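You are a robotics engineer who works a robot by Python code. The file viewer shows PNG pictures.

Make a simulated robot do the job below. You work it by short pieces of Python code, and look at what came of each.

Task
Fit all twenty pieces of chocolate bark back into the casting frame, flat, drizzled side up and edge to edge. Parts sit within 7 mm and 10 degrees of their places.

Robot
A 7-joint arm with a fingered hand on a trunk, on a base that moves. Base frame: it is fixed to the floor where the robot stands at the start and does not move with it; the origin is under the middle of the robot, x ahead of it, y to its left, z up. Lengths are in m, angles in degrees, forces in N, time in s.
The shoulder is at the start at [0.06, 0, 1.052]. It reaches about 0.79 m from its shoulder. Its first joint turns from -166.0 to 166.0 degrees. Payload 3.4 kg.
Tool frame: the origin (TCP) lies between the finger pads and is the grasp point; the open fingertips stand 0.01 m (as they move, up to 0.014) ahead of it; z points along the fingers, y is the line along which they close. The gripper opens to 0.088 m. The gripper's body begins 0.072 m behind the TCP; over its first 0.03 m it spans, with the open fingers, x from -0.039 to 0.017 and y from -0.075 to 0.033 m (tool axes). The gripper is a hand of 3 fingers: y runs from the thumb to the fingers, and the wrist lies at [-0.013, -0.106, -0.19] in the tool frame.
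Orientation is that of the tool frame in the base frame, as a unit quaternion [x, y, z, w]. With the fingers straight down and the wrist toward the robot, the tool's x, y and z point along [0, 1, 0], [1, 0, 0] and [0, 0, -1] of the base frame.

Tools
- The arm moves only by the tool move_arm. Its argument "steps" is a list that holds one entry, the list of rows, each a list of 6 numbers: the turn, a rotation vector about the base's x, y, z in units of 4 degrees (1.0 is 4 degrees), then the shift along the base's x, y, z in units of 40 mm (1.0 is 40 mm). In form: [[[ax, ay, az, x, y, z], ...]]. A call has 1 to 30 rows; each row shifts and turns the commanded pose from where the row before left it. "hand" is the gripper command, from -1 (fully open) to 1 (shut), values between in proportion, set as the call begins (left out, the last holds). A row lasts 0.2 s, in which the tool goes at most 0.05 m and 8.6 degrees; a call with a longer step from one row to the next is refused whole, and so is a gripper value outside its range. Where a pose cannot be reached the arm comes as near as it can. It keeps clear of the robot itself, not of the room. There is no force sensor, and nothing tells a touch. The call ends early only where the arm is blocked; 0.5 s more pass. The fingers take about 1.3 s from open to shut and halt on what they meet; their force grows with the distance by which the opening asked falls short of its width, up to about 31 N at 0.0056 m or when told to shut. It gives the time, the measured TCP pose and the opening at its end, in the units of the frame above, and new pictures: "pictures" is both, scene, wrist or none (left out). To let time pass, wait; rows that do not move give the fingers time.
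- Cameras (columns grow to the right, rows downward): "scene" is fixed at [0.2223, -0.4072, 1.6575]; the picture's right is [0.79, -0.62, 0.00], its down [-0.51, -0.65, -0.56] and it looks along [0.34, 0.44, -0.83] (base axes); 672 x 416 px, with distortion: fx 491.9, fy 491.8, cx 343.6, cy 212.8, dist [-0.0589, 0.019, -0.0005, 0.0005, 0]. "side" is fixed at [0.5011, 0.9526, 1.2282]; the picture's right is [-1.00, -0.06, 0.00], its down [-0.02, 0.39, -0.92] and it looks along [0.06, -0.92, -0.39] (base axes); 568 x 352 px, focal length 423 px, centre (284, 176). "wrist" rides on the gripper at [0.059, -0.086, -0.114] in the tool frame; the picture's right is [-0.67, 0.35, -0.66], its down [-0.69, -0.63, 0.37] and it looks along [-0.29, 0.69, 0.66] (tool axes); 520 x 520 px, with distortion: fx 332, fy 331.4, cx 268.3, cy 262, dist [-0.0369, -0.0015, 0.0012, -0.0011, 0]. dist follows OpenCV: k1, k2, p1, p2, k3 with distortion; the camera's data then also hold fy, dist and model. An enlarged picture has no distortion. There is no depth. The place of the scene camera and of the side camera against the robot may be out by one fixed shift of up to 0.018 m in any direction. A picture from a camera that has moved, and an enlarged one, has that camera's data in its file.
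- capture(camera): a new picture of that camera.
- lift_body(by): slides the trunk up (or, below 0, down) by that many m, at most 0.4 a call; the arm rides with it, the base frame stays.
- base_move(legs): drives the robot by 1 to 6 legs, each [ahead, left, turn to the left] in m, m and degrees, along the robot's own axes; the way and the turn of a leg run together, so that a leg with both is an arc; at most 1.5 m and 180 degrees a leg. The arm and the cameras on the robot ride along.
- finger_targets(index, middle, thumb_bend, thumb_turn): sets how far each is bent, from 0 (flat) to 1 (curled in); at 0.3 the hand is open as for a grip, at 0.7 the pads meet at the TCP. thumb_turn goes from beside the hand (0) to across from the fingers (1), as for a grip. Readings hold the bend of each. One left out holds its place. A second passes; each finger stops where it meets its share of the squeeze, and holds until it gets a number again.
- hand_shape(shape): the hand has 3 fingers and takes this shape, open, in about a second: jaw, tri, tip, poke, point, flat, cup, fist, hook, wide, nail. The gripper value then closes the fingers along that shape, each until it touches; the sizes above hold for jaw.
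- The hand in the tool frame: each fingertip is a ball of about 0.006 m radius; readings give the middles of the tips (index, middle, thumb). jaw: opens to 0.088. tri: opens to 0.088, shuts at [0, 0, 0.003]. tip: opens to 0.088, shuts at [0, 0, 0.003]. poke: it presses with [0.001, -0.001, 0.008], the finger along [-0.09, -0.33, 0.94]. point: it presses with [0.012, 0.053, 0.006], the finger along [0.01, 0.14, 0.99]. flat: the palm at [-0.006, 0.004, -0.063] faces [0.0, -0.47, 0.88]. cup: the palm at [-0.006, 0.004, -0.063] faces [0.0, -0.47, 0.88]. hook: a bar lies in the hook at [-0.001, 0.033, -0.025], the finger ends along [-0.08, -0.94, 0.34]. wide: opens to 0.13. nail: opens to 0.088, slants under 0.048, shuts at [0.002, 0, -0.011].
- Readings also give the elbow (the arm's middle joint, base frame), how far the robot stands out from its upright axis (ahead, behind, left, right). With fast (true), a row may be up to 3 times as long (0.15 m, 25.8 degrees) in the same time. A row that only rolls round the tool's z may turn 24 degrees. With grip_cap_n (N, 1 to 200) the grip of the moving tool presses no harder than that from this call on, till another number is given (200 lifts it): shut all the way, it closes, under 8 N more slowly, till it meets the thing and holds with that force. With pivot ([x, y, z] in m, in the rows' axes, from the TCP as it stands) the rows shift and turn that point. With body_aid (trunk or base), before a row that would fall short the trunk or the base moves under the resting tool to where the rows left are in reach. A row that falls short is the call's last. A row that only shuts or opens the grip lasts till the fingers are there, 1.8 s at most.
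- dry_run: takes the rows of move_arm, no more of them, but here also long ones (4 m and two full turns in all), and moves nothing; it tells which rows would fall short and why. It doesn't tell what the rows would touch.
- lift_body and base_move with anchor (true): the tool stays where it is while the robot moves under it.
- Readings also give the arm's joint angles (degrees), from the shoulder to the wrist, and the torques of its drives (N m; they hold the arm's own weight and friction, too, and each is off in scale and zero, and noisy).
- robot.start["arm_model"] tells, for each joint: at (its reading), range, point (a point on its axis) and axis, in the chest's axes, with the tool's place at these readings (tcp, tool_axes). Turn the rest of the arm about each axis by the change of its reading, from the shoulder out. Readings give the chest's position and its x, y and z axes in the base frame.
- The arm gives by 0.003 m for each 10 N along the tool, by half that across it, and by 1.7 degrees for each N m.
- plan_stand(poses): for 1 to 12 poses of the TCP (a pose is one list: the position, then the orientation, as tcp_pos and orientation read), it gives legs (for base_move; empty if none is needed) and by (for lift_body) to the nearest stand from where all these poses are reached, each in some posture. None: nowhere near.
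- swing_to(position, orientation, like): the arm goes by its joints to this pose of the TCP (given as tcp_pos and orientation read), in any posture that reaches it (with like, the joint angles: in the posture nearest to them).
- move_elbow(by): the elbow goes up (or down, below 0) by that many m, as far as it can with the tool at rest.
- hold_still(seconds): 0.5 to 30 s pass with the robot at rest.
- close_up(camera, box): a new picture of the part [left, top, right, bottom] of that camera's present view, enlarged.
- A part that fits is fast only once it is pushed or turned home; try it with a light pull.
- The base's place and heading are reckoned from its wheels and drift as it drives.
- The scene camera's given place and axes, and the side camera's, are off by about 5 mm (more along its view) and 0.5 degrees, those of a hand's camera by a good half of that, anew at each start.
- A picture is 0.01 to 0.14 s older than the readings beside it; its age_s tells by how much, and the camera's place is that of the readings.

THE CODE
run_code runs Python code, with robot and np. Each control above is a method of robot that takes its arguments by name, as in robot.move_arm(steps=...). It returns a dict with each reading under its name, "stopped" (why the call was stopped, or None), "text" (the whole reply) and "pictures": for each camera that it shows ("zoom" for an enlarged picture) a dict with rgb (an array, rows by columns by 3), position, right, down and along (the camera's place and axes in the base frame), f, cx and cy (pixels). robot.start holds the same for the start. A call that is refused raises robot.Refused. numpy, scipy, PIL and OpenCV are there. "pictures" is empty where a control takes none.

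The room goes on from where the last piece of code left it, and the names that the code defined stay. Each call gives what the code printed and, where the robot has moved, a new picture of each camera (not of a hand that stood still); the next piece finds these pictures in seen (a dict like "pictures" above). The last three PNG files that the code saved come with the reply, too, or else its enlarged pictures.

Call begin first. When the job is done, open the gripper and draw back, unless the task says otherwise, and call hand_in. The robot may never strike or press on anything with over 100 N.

Request:
begin()

```text
The code runs in /workdir/runs/start0.
time_s: 0.0
tcp_pos: [0.3686, -0.1615, 1.0248]
orientation: [0.707, 0.708, -0.001, 0.0]
opening: 0.0875
shape: jaw
bend: [0.3, 0.3, 0.3, 0.97]
fingertips: [[0.0048, 0.0493, 0.0023], [-0.009, 0.0503, 0.0024], [0.0003, -0.0499, 0.0013]]
joint angles: [19.8, -14.6, -18.6, 128.3, 28.7, 39.2, -57.2]
joint torques: [0.26, -3.88, 0.16, -5.1, 0.31, -0.13, 0.04]
elbow: [0.0248, 0.0012, 1.3107]
trunk travel left (down, up): [-0.525, 0.065]
robot x, y, heading: [0.0021, -0.0011, 0.0]
stands out: [0.432, 0.245, 0.237, 0.237]
chest position: [-0.0005, -0.0003, 1.0504]
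chest axes: [[1.0, 0.0, 0.0007], [0.0, 1.0, -0.0003], [-0.0007, 0.0003, 1.0]]
at 0 s; pictures: scene, wrist, side
```

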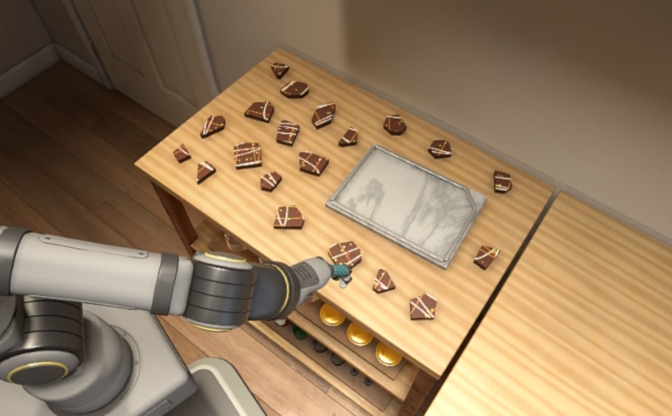

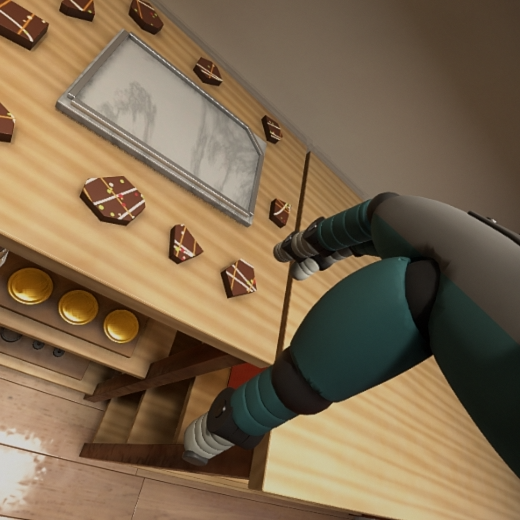

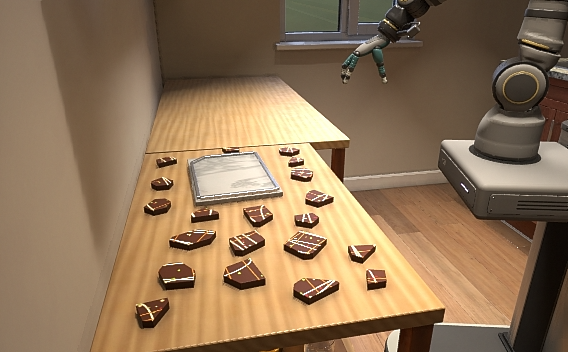

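```python
import json, time
print({k:(v if k not in ('pictures',) else None) for k,v in robot.start.items()})
for c,p in robot.start['pictures'].items():
    print(c,{k:(v if k!='rgb' else v.shape) for k,v in p.items()})
r=robot.close_up(camera='scene', box=[310,130,510,280])
print({k:(v if k!='rgb' else v.shape) for k,v in r['pictures']['zoom'].items()})
r=robot.close_up(camera='scene', box=[160,50,370,200])
```

```text
{'stopped': None, 'text': 'time_s: 0.0\ntcp_pos: [0.3686, -0.1615, 1.0248]\norientation: [0.707, 0.708, -0.001, 0.0]\nopening: 0.0875\nshape: jaw\nbend: [0.3, 0.3, 0.3, 0.97]\nfingertips: [[0.0048, 0.0493, 0.0023], [-0.009, 0.0503, 0.0024], [0.0003, -0.0499, 0.0013]]\njoint angles: [19.8, -14.6, -18.6, 128.3, 28.7, 39.2, -57.2]\njoint torques: [0.26, -3.88, 0.16, -5.1, 0.31, -0.13, 0.04]\nelbow: [0.0248, 0.0012, 1.3107]\ntrunk travel left (down, up): [-0.525, 0.065]\nrobot x, y, heading: [0.0021, -0.0011, 0.0]\nstands out: [0.432, 0.245, 0.237, 0.237]\nchest position: [-0.0005, -0.0003, 1.0504]\nchest axes: [[1.0, 0.0, 0.0007], [0.0, 1.0, -0.0003], [-0.0007, 0.0003, 1.0]]', 'time_s': 0.0, 'tcp_pos': [0.3686, -0.1615, 1.0248], 'orientation': [0.707, 0.708, -0.001, 0.0], 'opening': 0.0875, 'shape': 'jaw', 'bend': [0.3, 0.3, 0.3, 0.97], 'fingertips': [[0.0048, 0.0493, 0.0023], [-0.009, 0.0503, 0.0024], [0.0003, -0.0499, 0.0013]], 'joint angles': [19.8, -14.6, -18.6, 128.3, 28.7, 39.2, -57.2], 'joint torques': [0.26, -3.88, 0.16, -5.1, 0.31, -0.13, 0.04], 'elbow': [0.0248, 0.0012, 1.3107], 'trunk travel left (down, up)': [-0.525, 0.065], 'robot x, y, heading': [0.0021, -0.0011, 0.0], 'stands out': [0.432, 0.245, 0.237, 0.237], 'chest position': [-0.0005, -0.0003, 1.0504], 'chest axes': [[1.0, 0.0, 0.0007], [0.0, 1.0, -0.0003], [-0.0007, 0.0003, 1.0]], 'pictures':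 None, 'arm_model': {'at': [19.83, -14.59, -18.62, 128.31, 28.65, 39.24, -57.24], 'range': [[-164.0, 164.0], [-84.0, 118.0], [-147.0, 147.0], [2.0, 147.0], [-164.0, 164.0], [-115.0, 115.0], [-172.0, 172.0]], 'point': [[0.0606, -0.0003, -0.1532], [0.0607, -0.0004, 0.0003], [0.0423, 0.0063, 0.0759], [0.025, 0.0009, 0.2605], [0.1081, -0.0628, 0.2505], [0.2641, -0.1752, 0.1632], [0.3062, -0.1753, 0.1072]], 'axis': [[-0.0007, 0.0003, -1.0], [0.3392, 0.9407, 0.0001], [-0.2363, 0.0851, 0.9679], [0.6121, 0.7867, 0.0803], [0.7386, -0.5325, -0.4133], [0.6725, 0.5406, 0.5054], [0.6009, -0.0004, -0.7993]], 'slides': [False, False, False, False, False, False, False], 'tcp': [0.3698, -0.1626, -0.0267], 'tool_axes': [[0.0007, 1.0, 0.0], [1.0, -0.0007, -0.0011], [-0.0011, 0.0, -1.0]]}}
scene {'position': array([ 0.2223, -0.4072,  1.6575]), 'right': array([ 0.7851, -0.6193,  0.    ]), 'down': array([-0.5146, -0.6524, -0.5564]), 'along': array([ 0.3446,  0.4369, -0.8309]), 'f': 491.9, 'cx': 343.6, 'cy': 212.8, 'fy': 491.8, 'dist': array([-0.0589,  0.019 , -0.0005,  0.0005,  0.    ]), 'model': 'radial', 'age_s': 0.044, 'rgb': (416, 672, 3)}
wrist {'position': array([ 0.2826, -0.1035,  1.1397]), 'right': array([ 0.3477, -0.6704,  0.6555]), 'down': array([-0.6308, -0.6845, -0.3653]), 'along': array([ 0.6936, -0.2865, -0.6609]), 'f': 332.0, 'cx': 268.3, 'cy': 262.0, 'fy': 331.4, 'dist': array([-0.0369, -0.0015,  0.0012, -0.0011,  0.    ]), 'model': 'radial', 'age_s': 0.026, 'rgb': (520, 520, 3)}
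side {'position': array([0.5011, 0.9526, 1.2282]), 'right': array([-0.9981, -0.0617,  0.    ]), 'down': array([-0.0239,  0.387 , -0.9218]), 'along': array([ 0.0569, -0.92  , -0.3877]), 'f': 423.4, 'cx': 284.0, 'cy': 176.0, 'age_s': 0.024, 'rgb': (352, 568, 3)}
{'position': array([ 0.2223, -0.4072,  1.6575]), 'right': array([ 0.7851, -0.6193,  0.    ]), 'down': array([-0.5146, -0.6524, -0.5564]), 'along': array([ 0.3446,  0.4369, -0.8309]), 'f': 1353.8, 'cx': 151.6, 'cy': 229.6, 'age_s': 0.044, 'rgb': (416, 672, 3)}
at 0 s; pictures: 002_zoom.png, 003_zoom.png
```

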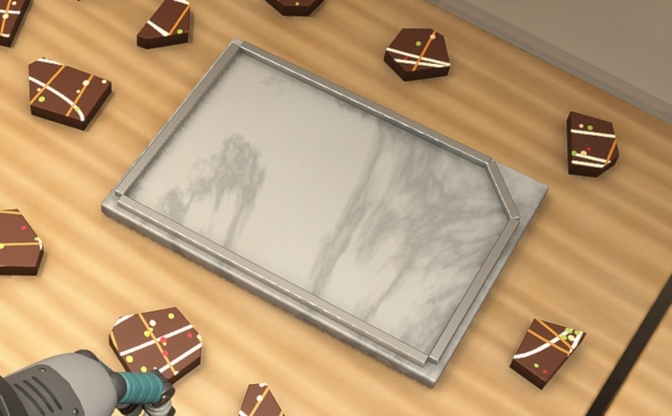

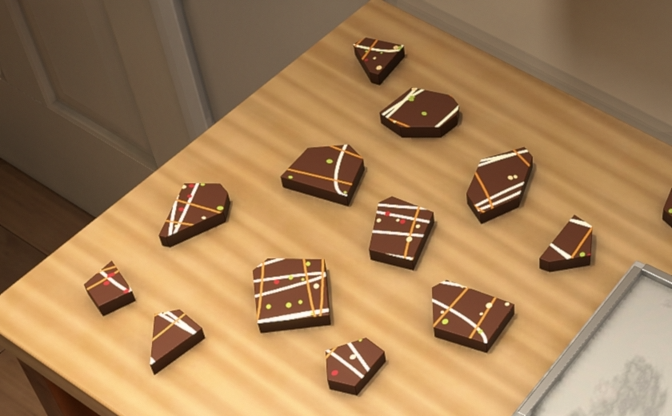

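```python
import cv2, os, pickle
from PIL import Image, ImageDraw
from scipy.spatial.transform import Rotation as Rot
from scipy.optimize import least_squares
print(os.getcwd(), os.listdir('.'))
def camR(p): 
    M=np.array([p['right'],p['down'],p['along']],float)
    U,S,Vt=np.linalg.svd(M); return U@Vt
def proj(p,P):
    P=np.atleast_2d(np.array(P,float)); X=(P-np.array(p['position']))@camR(p).T
    x=X[:,0]/X[:,2]; y=X[:,1]/X[:,2]
    if 'dist' in p and p['dist'] is not None:
        k1,k2,p1,p2,k3=p['dist']; r2=x*x+y*y; g=1+k1*r2+k2*r2*r2+k3*r2**3
        x,y=x*g+2*p1*x*y+p2*(r2+2*x*x), y*g+p1*(r2+2*y*y)+2*p2*x*y
    return np.stack([p['f']*x+p['cx'], p.get('fy',p['f'])*y+p['cy']],1)
def rays(p,uv):
    uv=np.atleast_2d(np.array(uv,float))
    x=(uv[:,0]-p['cx'])/p['f']; y=(uv[:,1]-p['cy'])/p.get('fy',p['f'])
    if 'dist' in p and p['dist'] is not None:
        k1,k2,p1,p2,k3=p['dist']; x0,y0=x.copy(),y.copy()
        for _ in range(10):
            r2=x*x+y*y; g=1+k1*r2+k2*r2*r2+k3*r2**3
            x,y=(x0-(2*p1*x*y+p2*(r2+2*x*x)))/g,(y0-(p1*(r2+2*y*y)+2*p2*x*y))/g
    d=np.stack([x,y,np.ones_like(x)],1)@camR(p)
    return d/np.linalg.norm(d,axis=1,keepdims=True)
def onz(p,uv,z):
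    d=rays(p,uv); o=np.array(p['position']); t=(z-o[2])/d[:,2]
    return o+d*t[:,None]
def tri(obs):
    A=np.zeros((3,3)); b=np.zeros(3)
    for p,uv in obs:
        d=rays(p,uv)[0]; M=np.eye(3)-np.outer(d,d); A+=M; b+=M@np.array(p['position'])
    X=np.linalg.solve(A,b)
    return X,[np.linalg.norm((np.eye(3)-np.outer(rays(p,uv)[0],rays(p,uv)[0]))@(X-p['position'])) for p,uv in obs]
def save(a,name):
    Image.fromarray(np.asarray(a).astype(np.uint8)).save(name)
def zoom(cam,box):
    return robot.close_up(camera=cam,box=[float(b) for b in box])['pictures']['zoom']
S=robot.start['pictures']
z1=zoom('scene',[310,130,510,280])
z2=zoom('side',[170,130,310,215])
z3=zoom('wrist',[40,10,300,270])
for z in (z1,z2,z3): print({k:(v if k!='rgb' else v.shape) for k,v in z.items()})
```

```text
/workdir/runs/start0 ['now.json', '.link', '.new', '.mark', '.shown', 'printed.txt', 'pics']
{'position': array([ 0.2223, -0.4072,  1.6575]), 'right': array([ 0.7851, -0.6193,  0.    ]), 'down': array([-0.5146, -0.6524, -0.5564]), 'along': array([ 0.3446,  0.4369, -0.8309]), 'f': 1353.8, 'cx': 151.6, 'cy': 229.6, 'age_s': 0.044, 'rgb': (416, 672, 3)}
{'position': array([0.5011, 0.9526, 1.2282]), 'right': array([-0.9981, -0.0617,  0.    ]), 'down': array([-0.0239,  0.387 , -0.9218]), 'along': array([ 0.0569, -0.92  , -0.3877]), 'f': 1717.8, 'cx': 462.5, 'cy': 190.2, 'age_s': 0.024, 'rgb': (352, 568, 3)}
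{'position': array([ 0.2826, -0.1035,  1.1397]), 'right': array([ 0.3477, -0.6704,  0.6555]), 'down': array([-0.6308, -0.6845, -0.3653]), 'along': array([ 0.6936, -0.2865, -0.6609]), 'f': 633.0, 'cx': 456.0, 'cy': 504.7, 'age_s': 0.026, 'rgb': (520, 520, 3)}
at 0 s; pictures: 004_zoom.png, 005_zoom.png, 006_zoom.png
```

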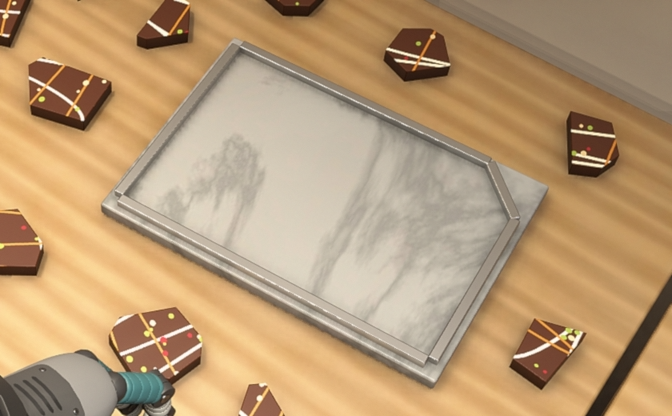

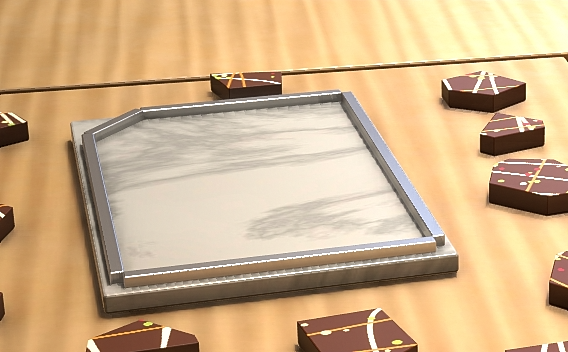

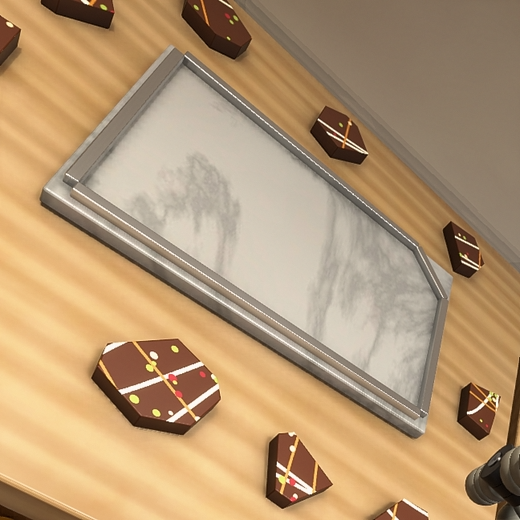

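```python
print(tri([(z1,(102,205)),(z2,(458,254)),(z3,(42,191))]))
print(tri([(z1,(102,205)),(z2,(458,254))]))
print(tri([(z1,(102,205)),(z3,(42,191))]))
print(tri([(z1,(548,187)),(z2,(71,123)),(z3,(452,277))]))
print(tri([(z1,(434,381)),(z3,(419,431))]))
print('table corner',tri([(S['scene'],(135,163)),(S['side'],(445,308))]))
for uv in [(135,163),(279,49),(556,187),(441,372)]:
    print(onz(S['scene'],uv,0.8))
```

```text
(array([0.55697981, 0.07253828, 0.81829902]), [np.float64(0.0031334107018686896), np.float64(0.0010971613629615561), np.float64(0.0025495992630747053)])
(array([0.55640352, 0.07479417, 0.81855596]), [np.float64(0.001621181901179676), np.float64(0.0016211819011794331)])
(array([0.55019863, 0.0667545 , 0.82860087]), [np.float64(0.0018380418305658998), np.float64(0.0018380418305659382)])
(array([ 0.83350894, -0.12342392,  0.81814762]), [np.float64(0.0018913436503749032), np.float64(0.0010379036057716036), np.float64(0.002115077151058831)])
(array([ 0.64644768, -0.1859753 ,  0.81877831]), [np.float64(0.000991050705071725), np.float64(0.0009910507050715917)])
table corner (array([0.29158514, 0.43798481, 0.80588988]), [np.float64(0.0029130882510805395), np.float64(0.0029130882510804315)])
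[[0.28930225 0.44503958 0.8       ]]
[[0.77234471 0.57452924 0.8       ]]
[[ 0.9864751  -0.19185259  0.8       ]]
[[ 0.50454522 -0.32230469  0.8       ]]
at 0 s; pictures: none, as the robot has not moved
```

```python
px=[(280,70),(294,89),(260,110),(323,115),(213,125),(288,132),(348,137),(181,154),(247,154),(205,171),(313,162),(270,181),(289,217),(344,254),(383,281),(423,306),(394,124),(440,148),(502,181),(486,257)]
print(len(px))
Z0=[]
for (u,v) in px:
    Z0.append(zoom('scene',[u-56,v-34.67,u+56,v+34.67]))
print({k:(v if k!='rgb' else v.shape) for k,v in Z0[0].items()})
def ortho(p,c,half,z,res=0.00025,interp=cv2.INTER_CUBIC):
    # image: up = +x, left = +y
    hx,hy=(half,half) if np.isscalar(half) else half
    nr=int(round(2*hx/res)); nc=int(round(2*hy/res))
    r,cc=np.mgrid[0:nr,0:nc]
    X=c[0]+hx-(r+0.5)*res; Y=c[1]+hy-(cc+0.5)*res
    uv=proj(p,np.stack([X.ravel(),Y.ravel(),np.full(X.size,z)],1)).reshape(nr,nc,2).astype(np.float32)
    return cv2.remap(p['rgb'],uv[...,0]-0.5,uv[...,1]-0.5,interp)
C0=[onz(S['scene'],q,0.815)[0] for q in px]
tiles=[]
for i,(z,c) in enumerate(zip(Z0,C0)):
    t=ortho(z,c,0.05,0.82,res=0.0004).copy(); cv2.putText(t,str(i),(5,25),0,0.8,(0,0,255),2); tiles.append(t)
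    print(i,c.round(3))
save(np.vstack([np.hstack(tiles[k*5:k*5+5]) for k in range(4)]),'m.png')
save(Z0[8]['rgb'],'a.png')
```

```text
20
{'position': array([ 0.2223, -0.4072,  1.6575]), 'right': array([ 0.7851, -0.6193,  0.    ]), 'down': array([-0.5146, -0.6524, -0.5564]), 'along': array([ 0.3446,  0.4369, -0.8309]), 'f': 2881.0, 'cx': 712.5, 'cy': 1050.6, 'age_s': 0.044, 'rgb': (416, 672, 3)}
0 [0.717 0.485 0.815]
1 [0.705 0.404 0.815]
2 [0.598 0.394 0.815]
3 [0.707 0.287 0.815]
4 [0.484 0.422 0.815]
5 [0.61  0.293 0.815]
6 [0.71  0.194 0.815]
7 [0.382 0.389 0.815]
8 [0.5   0.295 0.815]
9 [0.401 0.311 0.815]
10 [0.602 0.184 0.815]
11 [0.498 0.199 0.815]
12 [0.477 0.097 0.815]
13 [ 0.512 -0.041  0.815]
14 [ 0.534 -0.132  0.815]
15 [ 0.559 -0.216  0.815]
16 [0.82  0.16  0.815]
17 [0.853 0.039 0.815]
18 [ 0.893 -0.112  0.815]
19 [ 0.726 -0.218  0.815]
at 0 s; pictures: m.png, a.png
```

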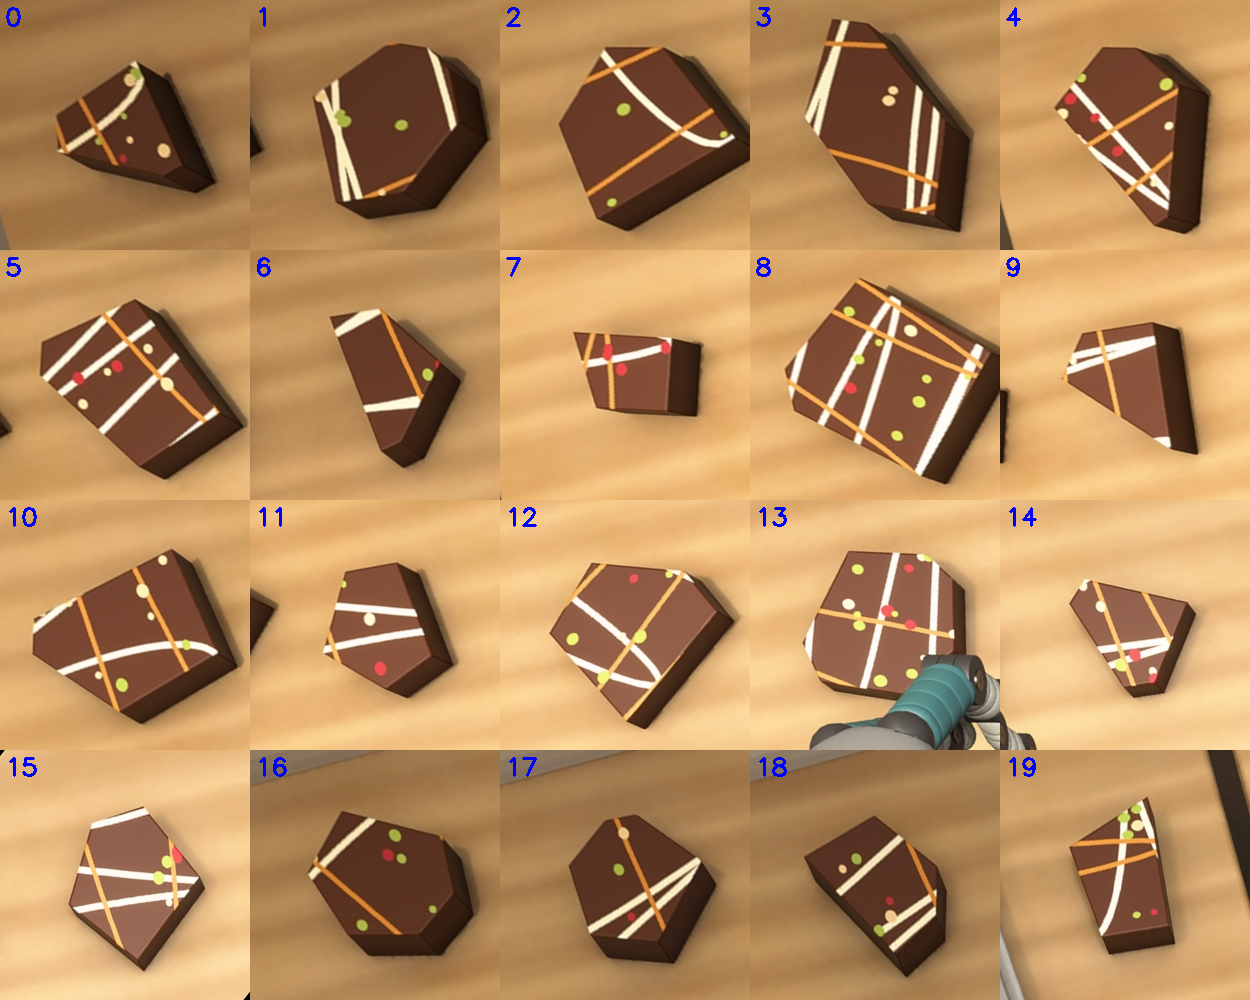

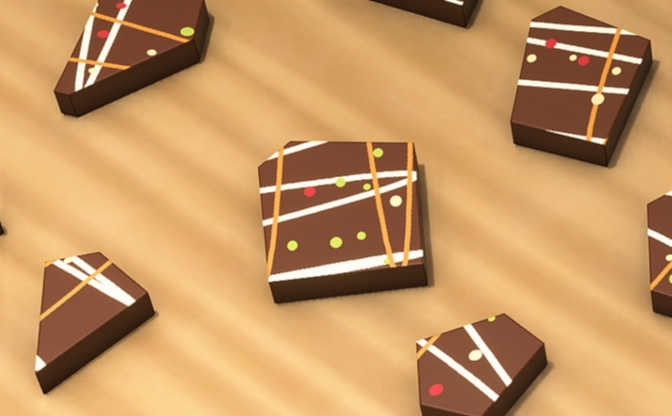

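```python
AM=robot.start['arm_model']
last=robot.start
def Rq(q): return Rot.from_quat(q).as_matrix()
def Rz(a): return Rot.from_euler('z',a,degrees=True).as_matrix()
R0=np.array([[0,1,0],[1,0,0],[0,0,-1.]]).T
def Rdown(yaw,pitch=0,roll=0):
    # yaw: heading of tool y; pitch>0 turns tool y downward
    return Rz(yaw)@Rot.from_euler('y',pitch,degrees=True).as_matrix()@Rot.from_euler('x',roll,degrees=True).as_matrix()@R0
def cur(): return np.array(last['tcp_pos']),Rq(last['orientation'])
def mkrows(p0,Ra,p1,Rb,ds=0.04,da=7.0):
    rv=Rot.from_matrix(Rb@Ra.T).as_rotvec(degrees=True); d=np.array(p1)-p0
    n=max(1,int(np.ceil(np.linalg.norm(d)/ds-1e-9)),int(np.ceil(np.linalg.norm(rv)/da-1e-9)))
    return [list(map(float,np.r_[rv/n/4,d/n/0.04]))]*n
def fk(q):
    R=np.eye(3); t=np.zeros(3); pts=[]
    for i in range(7):
        a=np.array(AM['axis'][i]); a=a/np.linalg.norm(a); p=np.array(AM['point'][i])
        pts.append(R@p+t)
        Ri=Rot.from_rotvec(a*np.radians(q[i]-AM['at'][i])).as_matrix()
        t=R@(p-Ri@p)+t; R=R@Ri
    return R@np.array(AM['tcp'])+t, R@np.array(AM['tool_axes']).T, np.array(pts)
print(fk(AM['at'])[0], fk([0,0,0,0,0,0,0]))
p,R=cur()
r=robot.dry_run(steps=[mkrows(p,R,[0.45,0.0,1.0],Rdown(15,40,0))])
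print(r['text']); print(r.keys())
r=robot.dry_run(steps=[mkrows(p,R,[0.45,0.3,1.0],Rdown(40,40,0))])
print(r['text'])
```

```text
[ 0.3698 -0.1626 -0.0267] (array([0.09084732, 0.01203211, 0.78659064]), array([[-1.49218730e-04, -7.98159180e-01,  6.02447859e-01],
       [ 1.00000013e+00, -3.91975653e-04, -2.72395093e-04],
       [ 4.52944407e-04,  6.02447897e-01,  7.98158952e-01]]), array([[ 6.06000000e-02, -3.00000000e-04, -1.53200000e-01],
       [ 6.07187432e-02, -3.99328209e-04,  2.99987081e-04],
       [ 6.08073761e-02, -3.58098024e-04,  7.83948041e-02],
       [ 9.51149747e-02, -4.38866707e-04,  2.60681919e-01],
       [ 6.08965975e-02, -5.32161018e-04,  3.60142433e-01],
       [ 6.10999684e-02, -5.81973637e-04,  5.71308259e-01],
       [ 6.10969980e-02, -6.51066236e-04,  6.41368342e-01]]))
every row is in reach
fingertips at the last pose, as now bent (base frame): [[0.484, 0.014, 0.968], [0.488, 0.0, 0.966], [0.413, -0.011, 1.032]]
dict_keys(['stopped', 'text', 'every row is in reach', 'fingertips at the last pose, as now bent (base frame)', 'pictures'])
every row is in reach
fingertips at the last pose, as now bent (base frame): [[0.475, 0.327, 0.967], [0.484, 0.316, 0.966], [0.421, 0.275, 1.031]]
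at 0 s; pictures: scene, wrist, side
```

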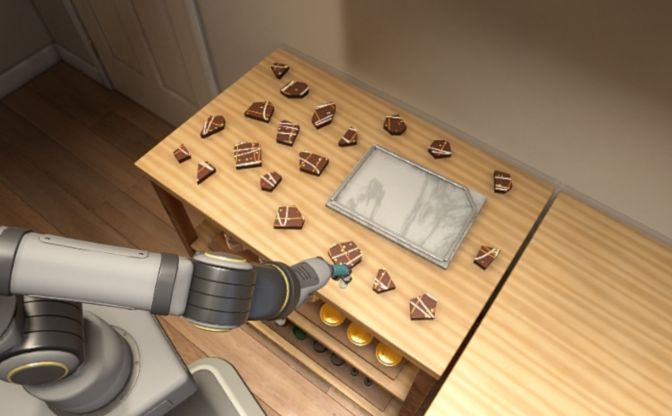

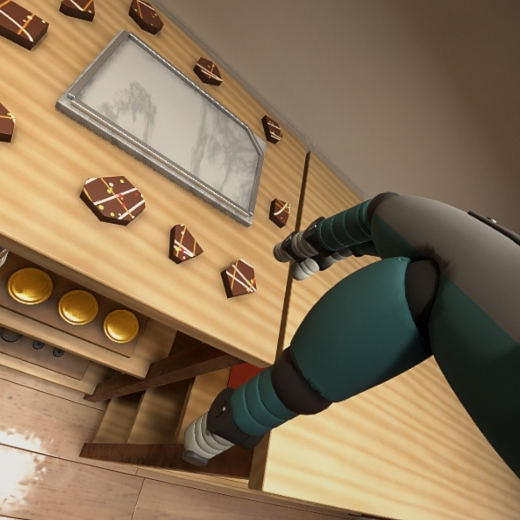

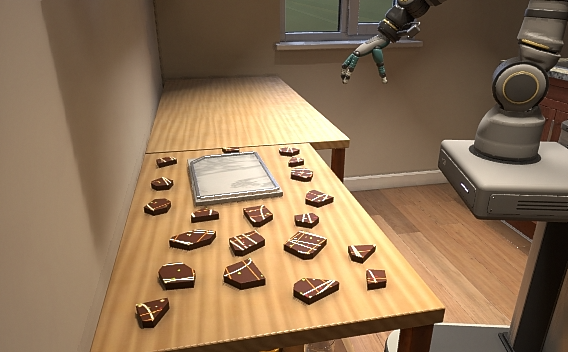

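```python
def upd(r):
    global last
    if 'tcp_pos' in r: last=r
    if r.get('stopped'): print('STOPPED:',r['stopped'])
    return r
def move(p1,Rb=None,ds=0.04,da=7.0,**kw):
    p0,Ra=cur()
    if Rb is None: Rb=Ra
    rows=mkrows(p0,Ra,p1,Rb,ds,da)
    while rows:
        r=upd(robot.move_arm(steps=[rows[:30]],**kw)); rows=rows[30:]
        if r.get('stopped'): break
    return r
def perr(p1,Rb):
    p,R=cur(); return ((p-np.array(p1))*1000).round(1), Rot.from_matrix(R@Rb.T).as_rotvec(degrees=True).round(2)
t0=time.time()
r=move([0.45,-0.05,1.0],Rdown(10,30,0))
print(r['text'], time.time()-t0)
print(perr([0.45,-0.05,1.0],Rdown(10,30,0)))
t0=time.time()
c=robot.capture(camera='wrist'); print(c.keys(), time.time()-t0); print(c['text'])
```

```text
time_s: 1.8
tcp_pos: [0.4497, -0.051, 1.0005]
orientation: [0.623, 0.738, -0.198, -0.166]
opening: 0.0876
shape: jaw
bend: [0.3, 0.3, 0.3, 0.97]
fingertips: [[0.0048, 0.0493, 0.0023], [-0.009, 0.0503, 0.0024], [0.0003, -0.0499, 0.0013]]
joint angles: [9.1, 14.3, 0.1, 96.4, 2.3, 62.5, -19.7]
joint torques: [0.22, -9.19, 0.23, -5.21, 0.05, 0.06, 0.02]
elbow: [0.1568, -0.0136, 1.2966]
joints allow a turn about the tool's z of: [130.0, -90.0]
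trunk travel left (down, up): [-0.525, 0.065]
robot x, y, heading: [0.0021, -0.0011, 0.0]
stands out: [0.524, 0.245, 0.237, 0.236]
chest position: [-0.0001, -0.0002, 1.0504]
chest axes: [[1.0, 0.0, 0.0003], [0.0, 1.0, -0.0004], [-0.0003, 0.0004, 1.0]] 1.2444229125976562
(array([-0.3, -1. ,  0.5]), array([-0.09, -0.06, -0.31]))
dict_keys(['stopped', 'text', 'taken', 'pictures']) 0.6950929164886475
taken
at 2 s; pictures: scene, wrist, side
```

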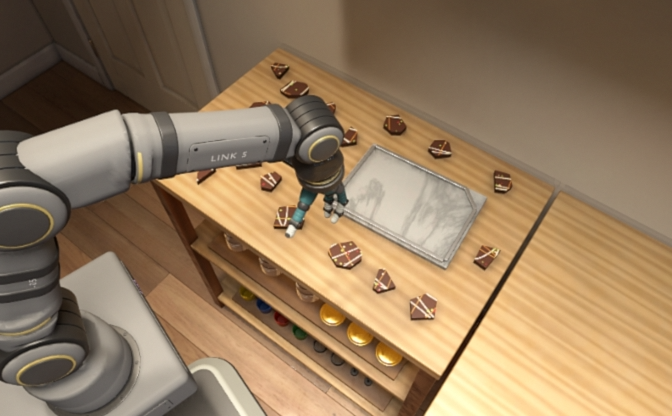

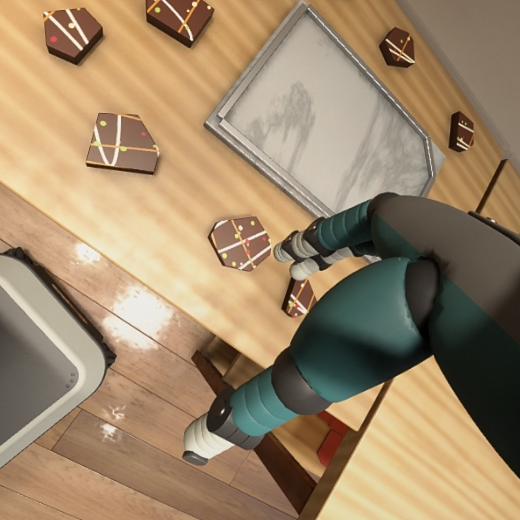

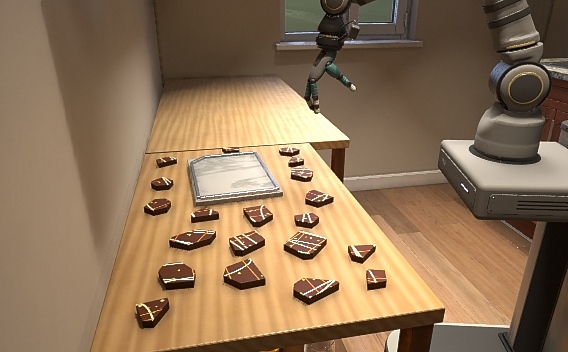

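```python
HANDPOLY=np.array([(268,240),(370,185),(520,205),(520,520),(400,380),(200,475),(175,440),(290,340),(300,300),(270,275)],np.float32)
def zoom_at(cam,full,P,half,minw=None):
    uv=proj(full,P)[0]; d=(np.array(P)-full['position'])@full['along']
    H,W=full['rgb'].shape[:2]
    hh=max(half*full['f']/d,H/12); hw=hh*W/H
    u=np.clip(uv[0],hw,W-hw); v=np.clip(uv[1],hh,H-hh)
    return zoom(cam,[u-hw,v-hh,u+hw,v+hh])
Z0[13]=zoom('scene',[344-56,254-34.67,344+56,254+34.67])
FC=[np.array([0.557,0.073,0.82]),np.array([0.646,-0.186,0.82]),np.array([0.82,-0.12,0.82]),np.array([0.74,0.135,0.82])]
ZF=[zoom_at('scene',S['scene'],c,0.03) for c in FC]
ZS=[zoom_at('side',S['side'],c,0.03) for c in C0]
ZSF=[zoom_at('side',S['side'],c,0.03) for c in FC]
VIEWS=[]
def collect():
    full=robot.capture(camera='wrist')['pictures']['wrist']
    V={'full':full,'r':{k:v for k,v in last.items() if k!='pictures'},'z':{}}
    for i,c in list(enumerate(C0))+[(100+k,c) for k,c in enumerate(FC)]:
        d=(c-full['position'])@full['along']
        if d<0.08 or d>0.55: continue
        if np.degrees(np.arccos(d/np.linalg.norm(c-full['position'])))>48: continue
        uv=proj(full,c)[0]; m=0.03*332/d
        if min(uv)<m or max(uv)>520-m: continue
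        if cv2.pointPolygonTest(HANDPOLY,tuple(map(float,uv)),True)>-m*0.8: continue
        V['z'][i]=zoom_at('wrist',full,c,0.05)
    VIEWS.append(V); print(len(VIEWS)-1,list(V['z']))
t0=time.time()
collect()
for P,Rr in [([0.56,-0.16,0.97],Rdown(-5,35)),([0.60,-0.05,0.97],Rdown(20,25)),([0.52,0.12,0.97],Rdown(40,30)),([0.46,0.25,0.97],Rdown(50,35))]:
    p,R=cur(); d=robot.dry_run(steps=[mkrows(p,R,P,Rr)])
    if 'every row is in reach' not in d['text']: print(P,d['text']); continue
    move(P,Rr); collect()
print(time.time()-t0)
save(np.hstack([v['full']['rgb'] for v in VIEWS[1:4]]),'m.png')
```

```text
0 [12, 13, 17, 18, 100, 102]
1 [13, 14, 15, 102]
2 [10, 13, 16, 17, 100, 103]
3 [3, 5, 8, 11, 12, 100]
4 [0, 1, 2, 4, 7, 9, 11]
22.401352405548096
at 8 s; pictures: scene, wrist, side, m.png
```

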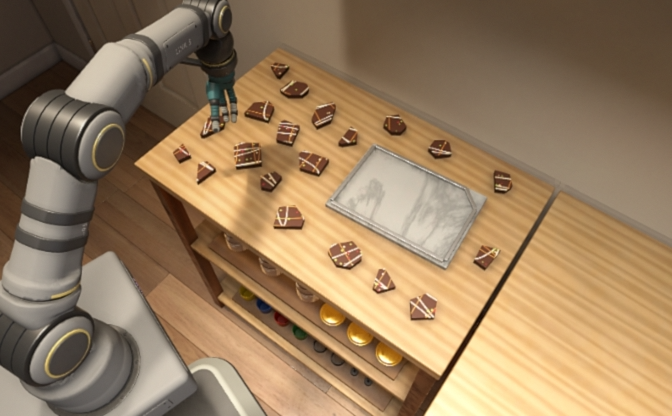

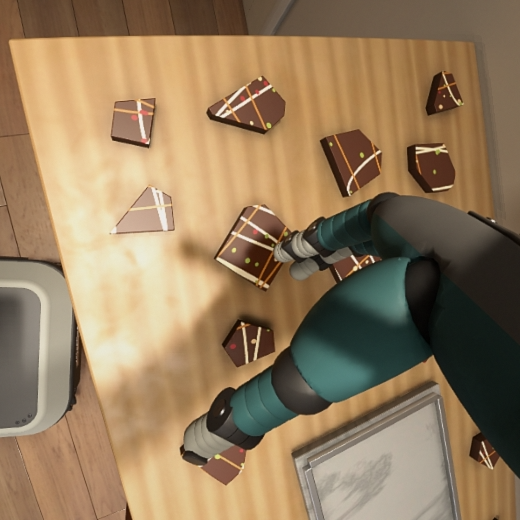

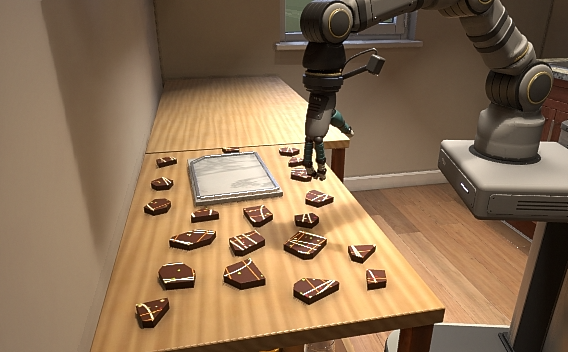

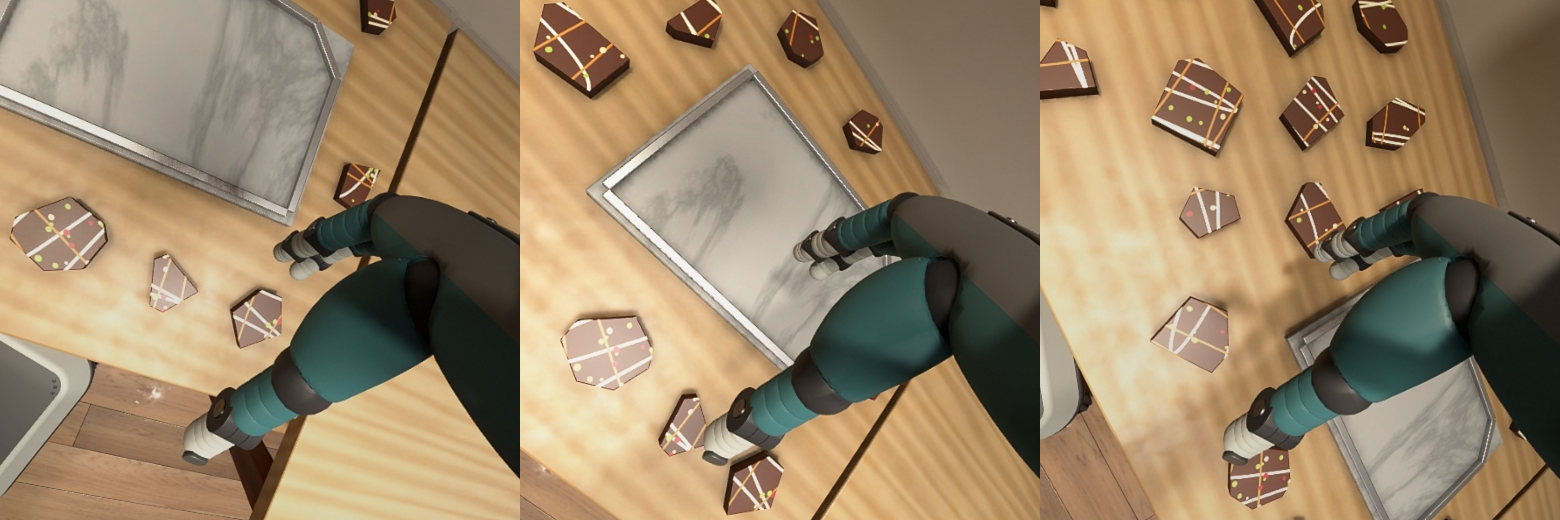

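```python
t0=time.time()
for P,Rr in [([0.50,0.25,0.93],Rdown(40,0)),([0.50,0.22,0.93],Rdown(90,0)),([0.55,0.12,0.95],Rdown(20,5)),([0.55,0.05,0.95],Rdown(-40,0)),([0.62,-0.12,0.95],Rdown(-40,10)),([0.64,-0.17,0.95],Rdown(-15,10)),([0.52,-0.15,0.95],Rdown(45,0))]:
    p,R=cur(); d=robot.dry_run(steps=[mkrows(p,R,P,Rr)])
    if 'every row is in reach' not in d['text']: print(P,d['text']); continue
    move(P,Rr); collect(); print(last['joint angles'],last['chest position'])
print(time.time()-t0)
save(np.hstack([v['full']['rgb'] for v in VIEWS[5:8]]),'m.png')
save(np.hstack([v['full']['rgb'] for v in VIEWS[8:]]),'m2.png')
```

```text
5 [0, 1, 2, 4, 5, 8, 17]
[-10.4, 24.5, 17.3, 102.4, 7.3, 18.5, -22.2] [0.0013, 0.0008, 1.0511]
6 [4, 7, 8, 9, 11]
[16.7, 43.5, 44.6, 84.5, 8.4, 50.2, -78.9] [0.0015, 0.0006, 1.0511]
7 [1, 3, 5, 6, 10, 12]
[-0.3, 23.6, 12.0, 97.8, 2.1, 27.5, -11.9] [0.0014, 0.0006, 1.0511]
8 [17, 18, 100, 102]
[-39.6, 26.1, -29.8, 99.0, -27.6, 38.8, 74.1] [0.0013, 0.0007, 1.0511]
9 [18, 101, 102]
[0.4, 42.7, -15.4, 67.0, -3.7, 47.8, 32.1] [0.0015, 0.0004, 1.0511]
10 [18, 19, 101, 102]
[17.1, 51.1, -1.5, 51.6, 2.6, 50.3, -3.9] [0.0001, 0.0006, 1.0506]
11 [3, 6, 10, 12, 13, 14, 16, 100, 103]
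[54.5, 36.3, 32.9, 85.0, 20.6, 54.0, -84.8] [-0.0002, 0.0004, 1.0506]
34.662325859069824
at 23 s; pictures: scene, wrist, side, m.png
```

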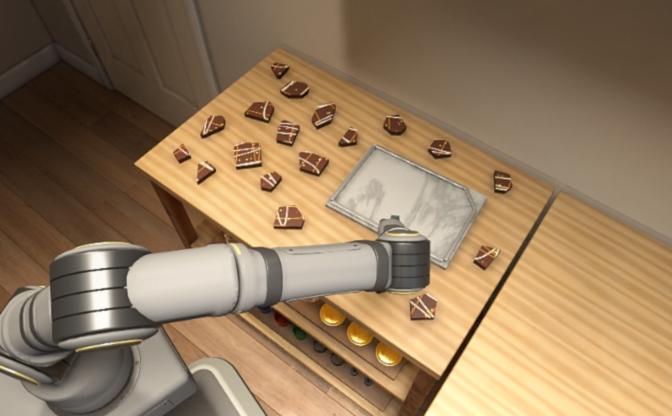

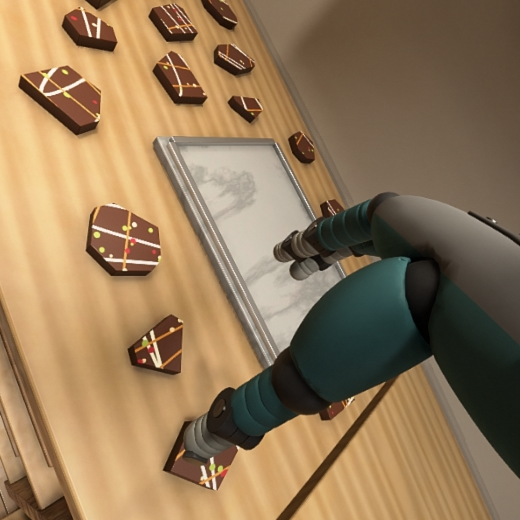

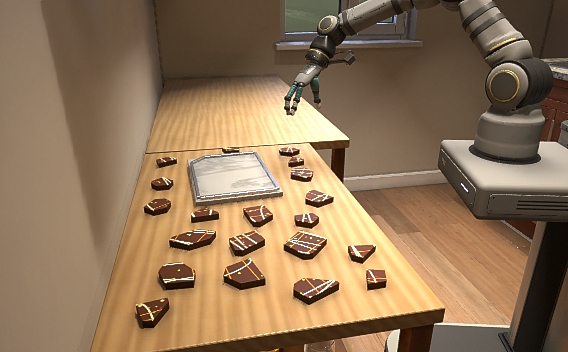

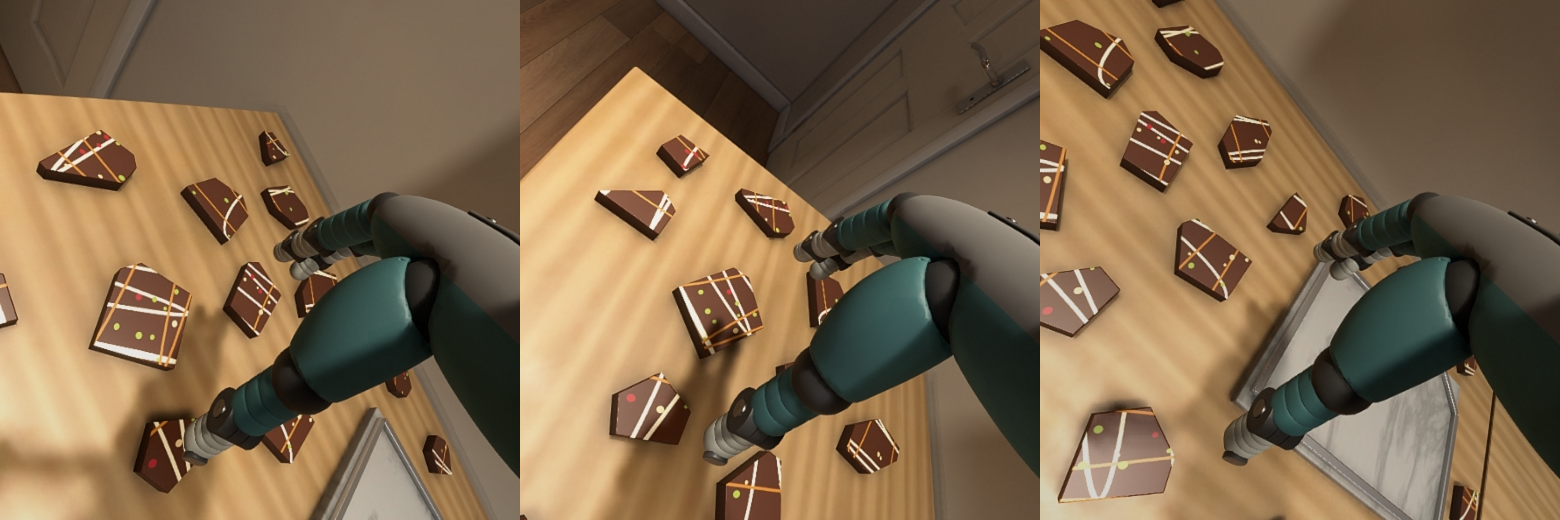

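```python
pickle.dump(dict(Z0=Z0,ZF=ZF,ZS=ZS,ZSF=ZSF,VIEWS=VIEWS,C0=C0),open('data0.pkl','wb'))
def gam(t,g=0.6): return (255*(t/255.)**g).astype(np.uint8)
CT=[c[:2]+np.array([0.002,0.002]) for c in C0]
tiles=[]
for i in range(20):
    t=gam(ortho(Z0[i],C0[i],0.05,0.82,res=0.0002)).copy(); cv2.putText(t,str(i),(5,25),0,0.8,(0,0,255),2); tiles.append(t)
tiles+= [np.zeros_like(tiles[0])]*4
for k in range(3):
    T=tiles[k*8:k*8+8]
    save(np.vstack([np.hstack(T[:4]),np.hstack(T[4:])]) if k<2 else np.hstack(T[:4]),f't{k}.png')
```

```text
at 23 s; pictures: t0.png, t1.png, t2.png
```

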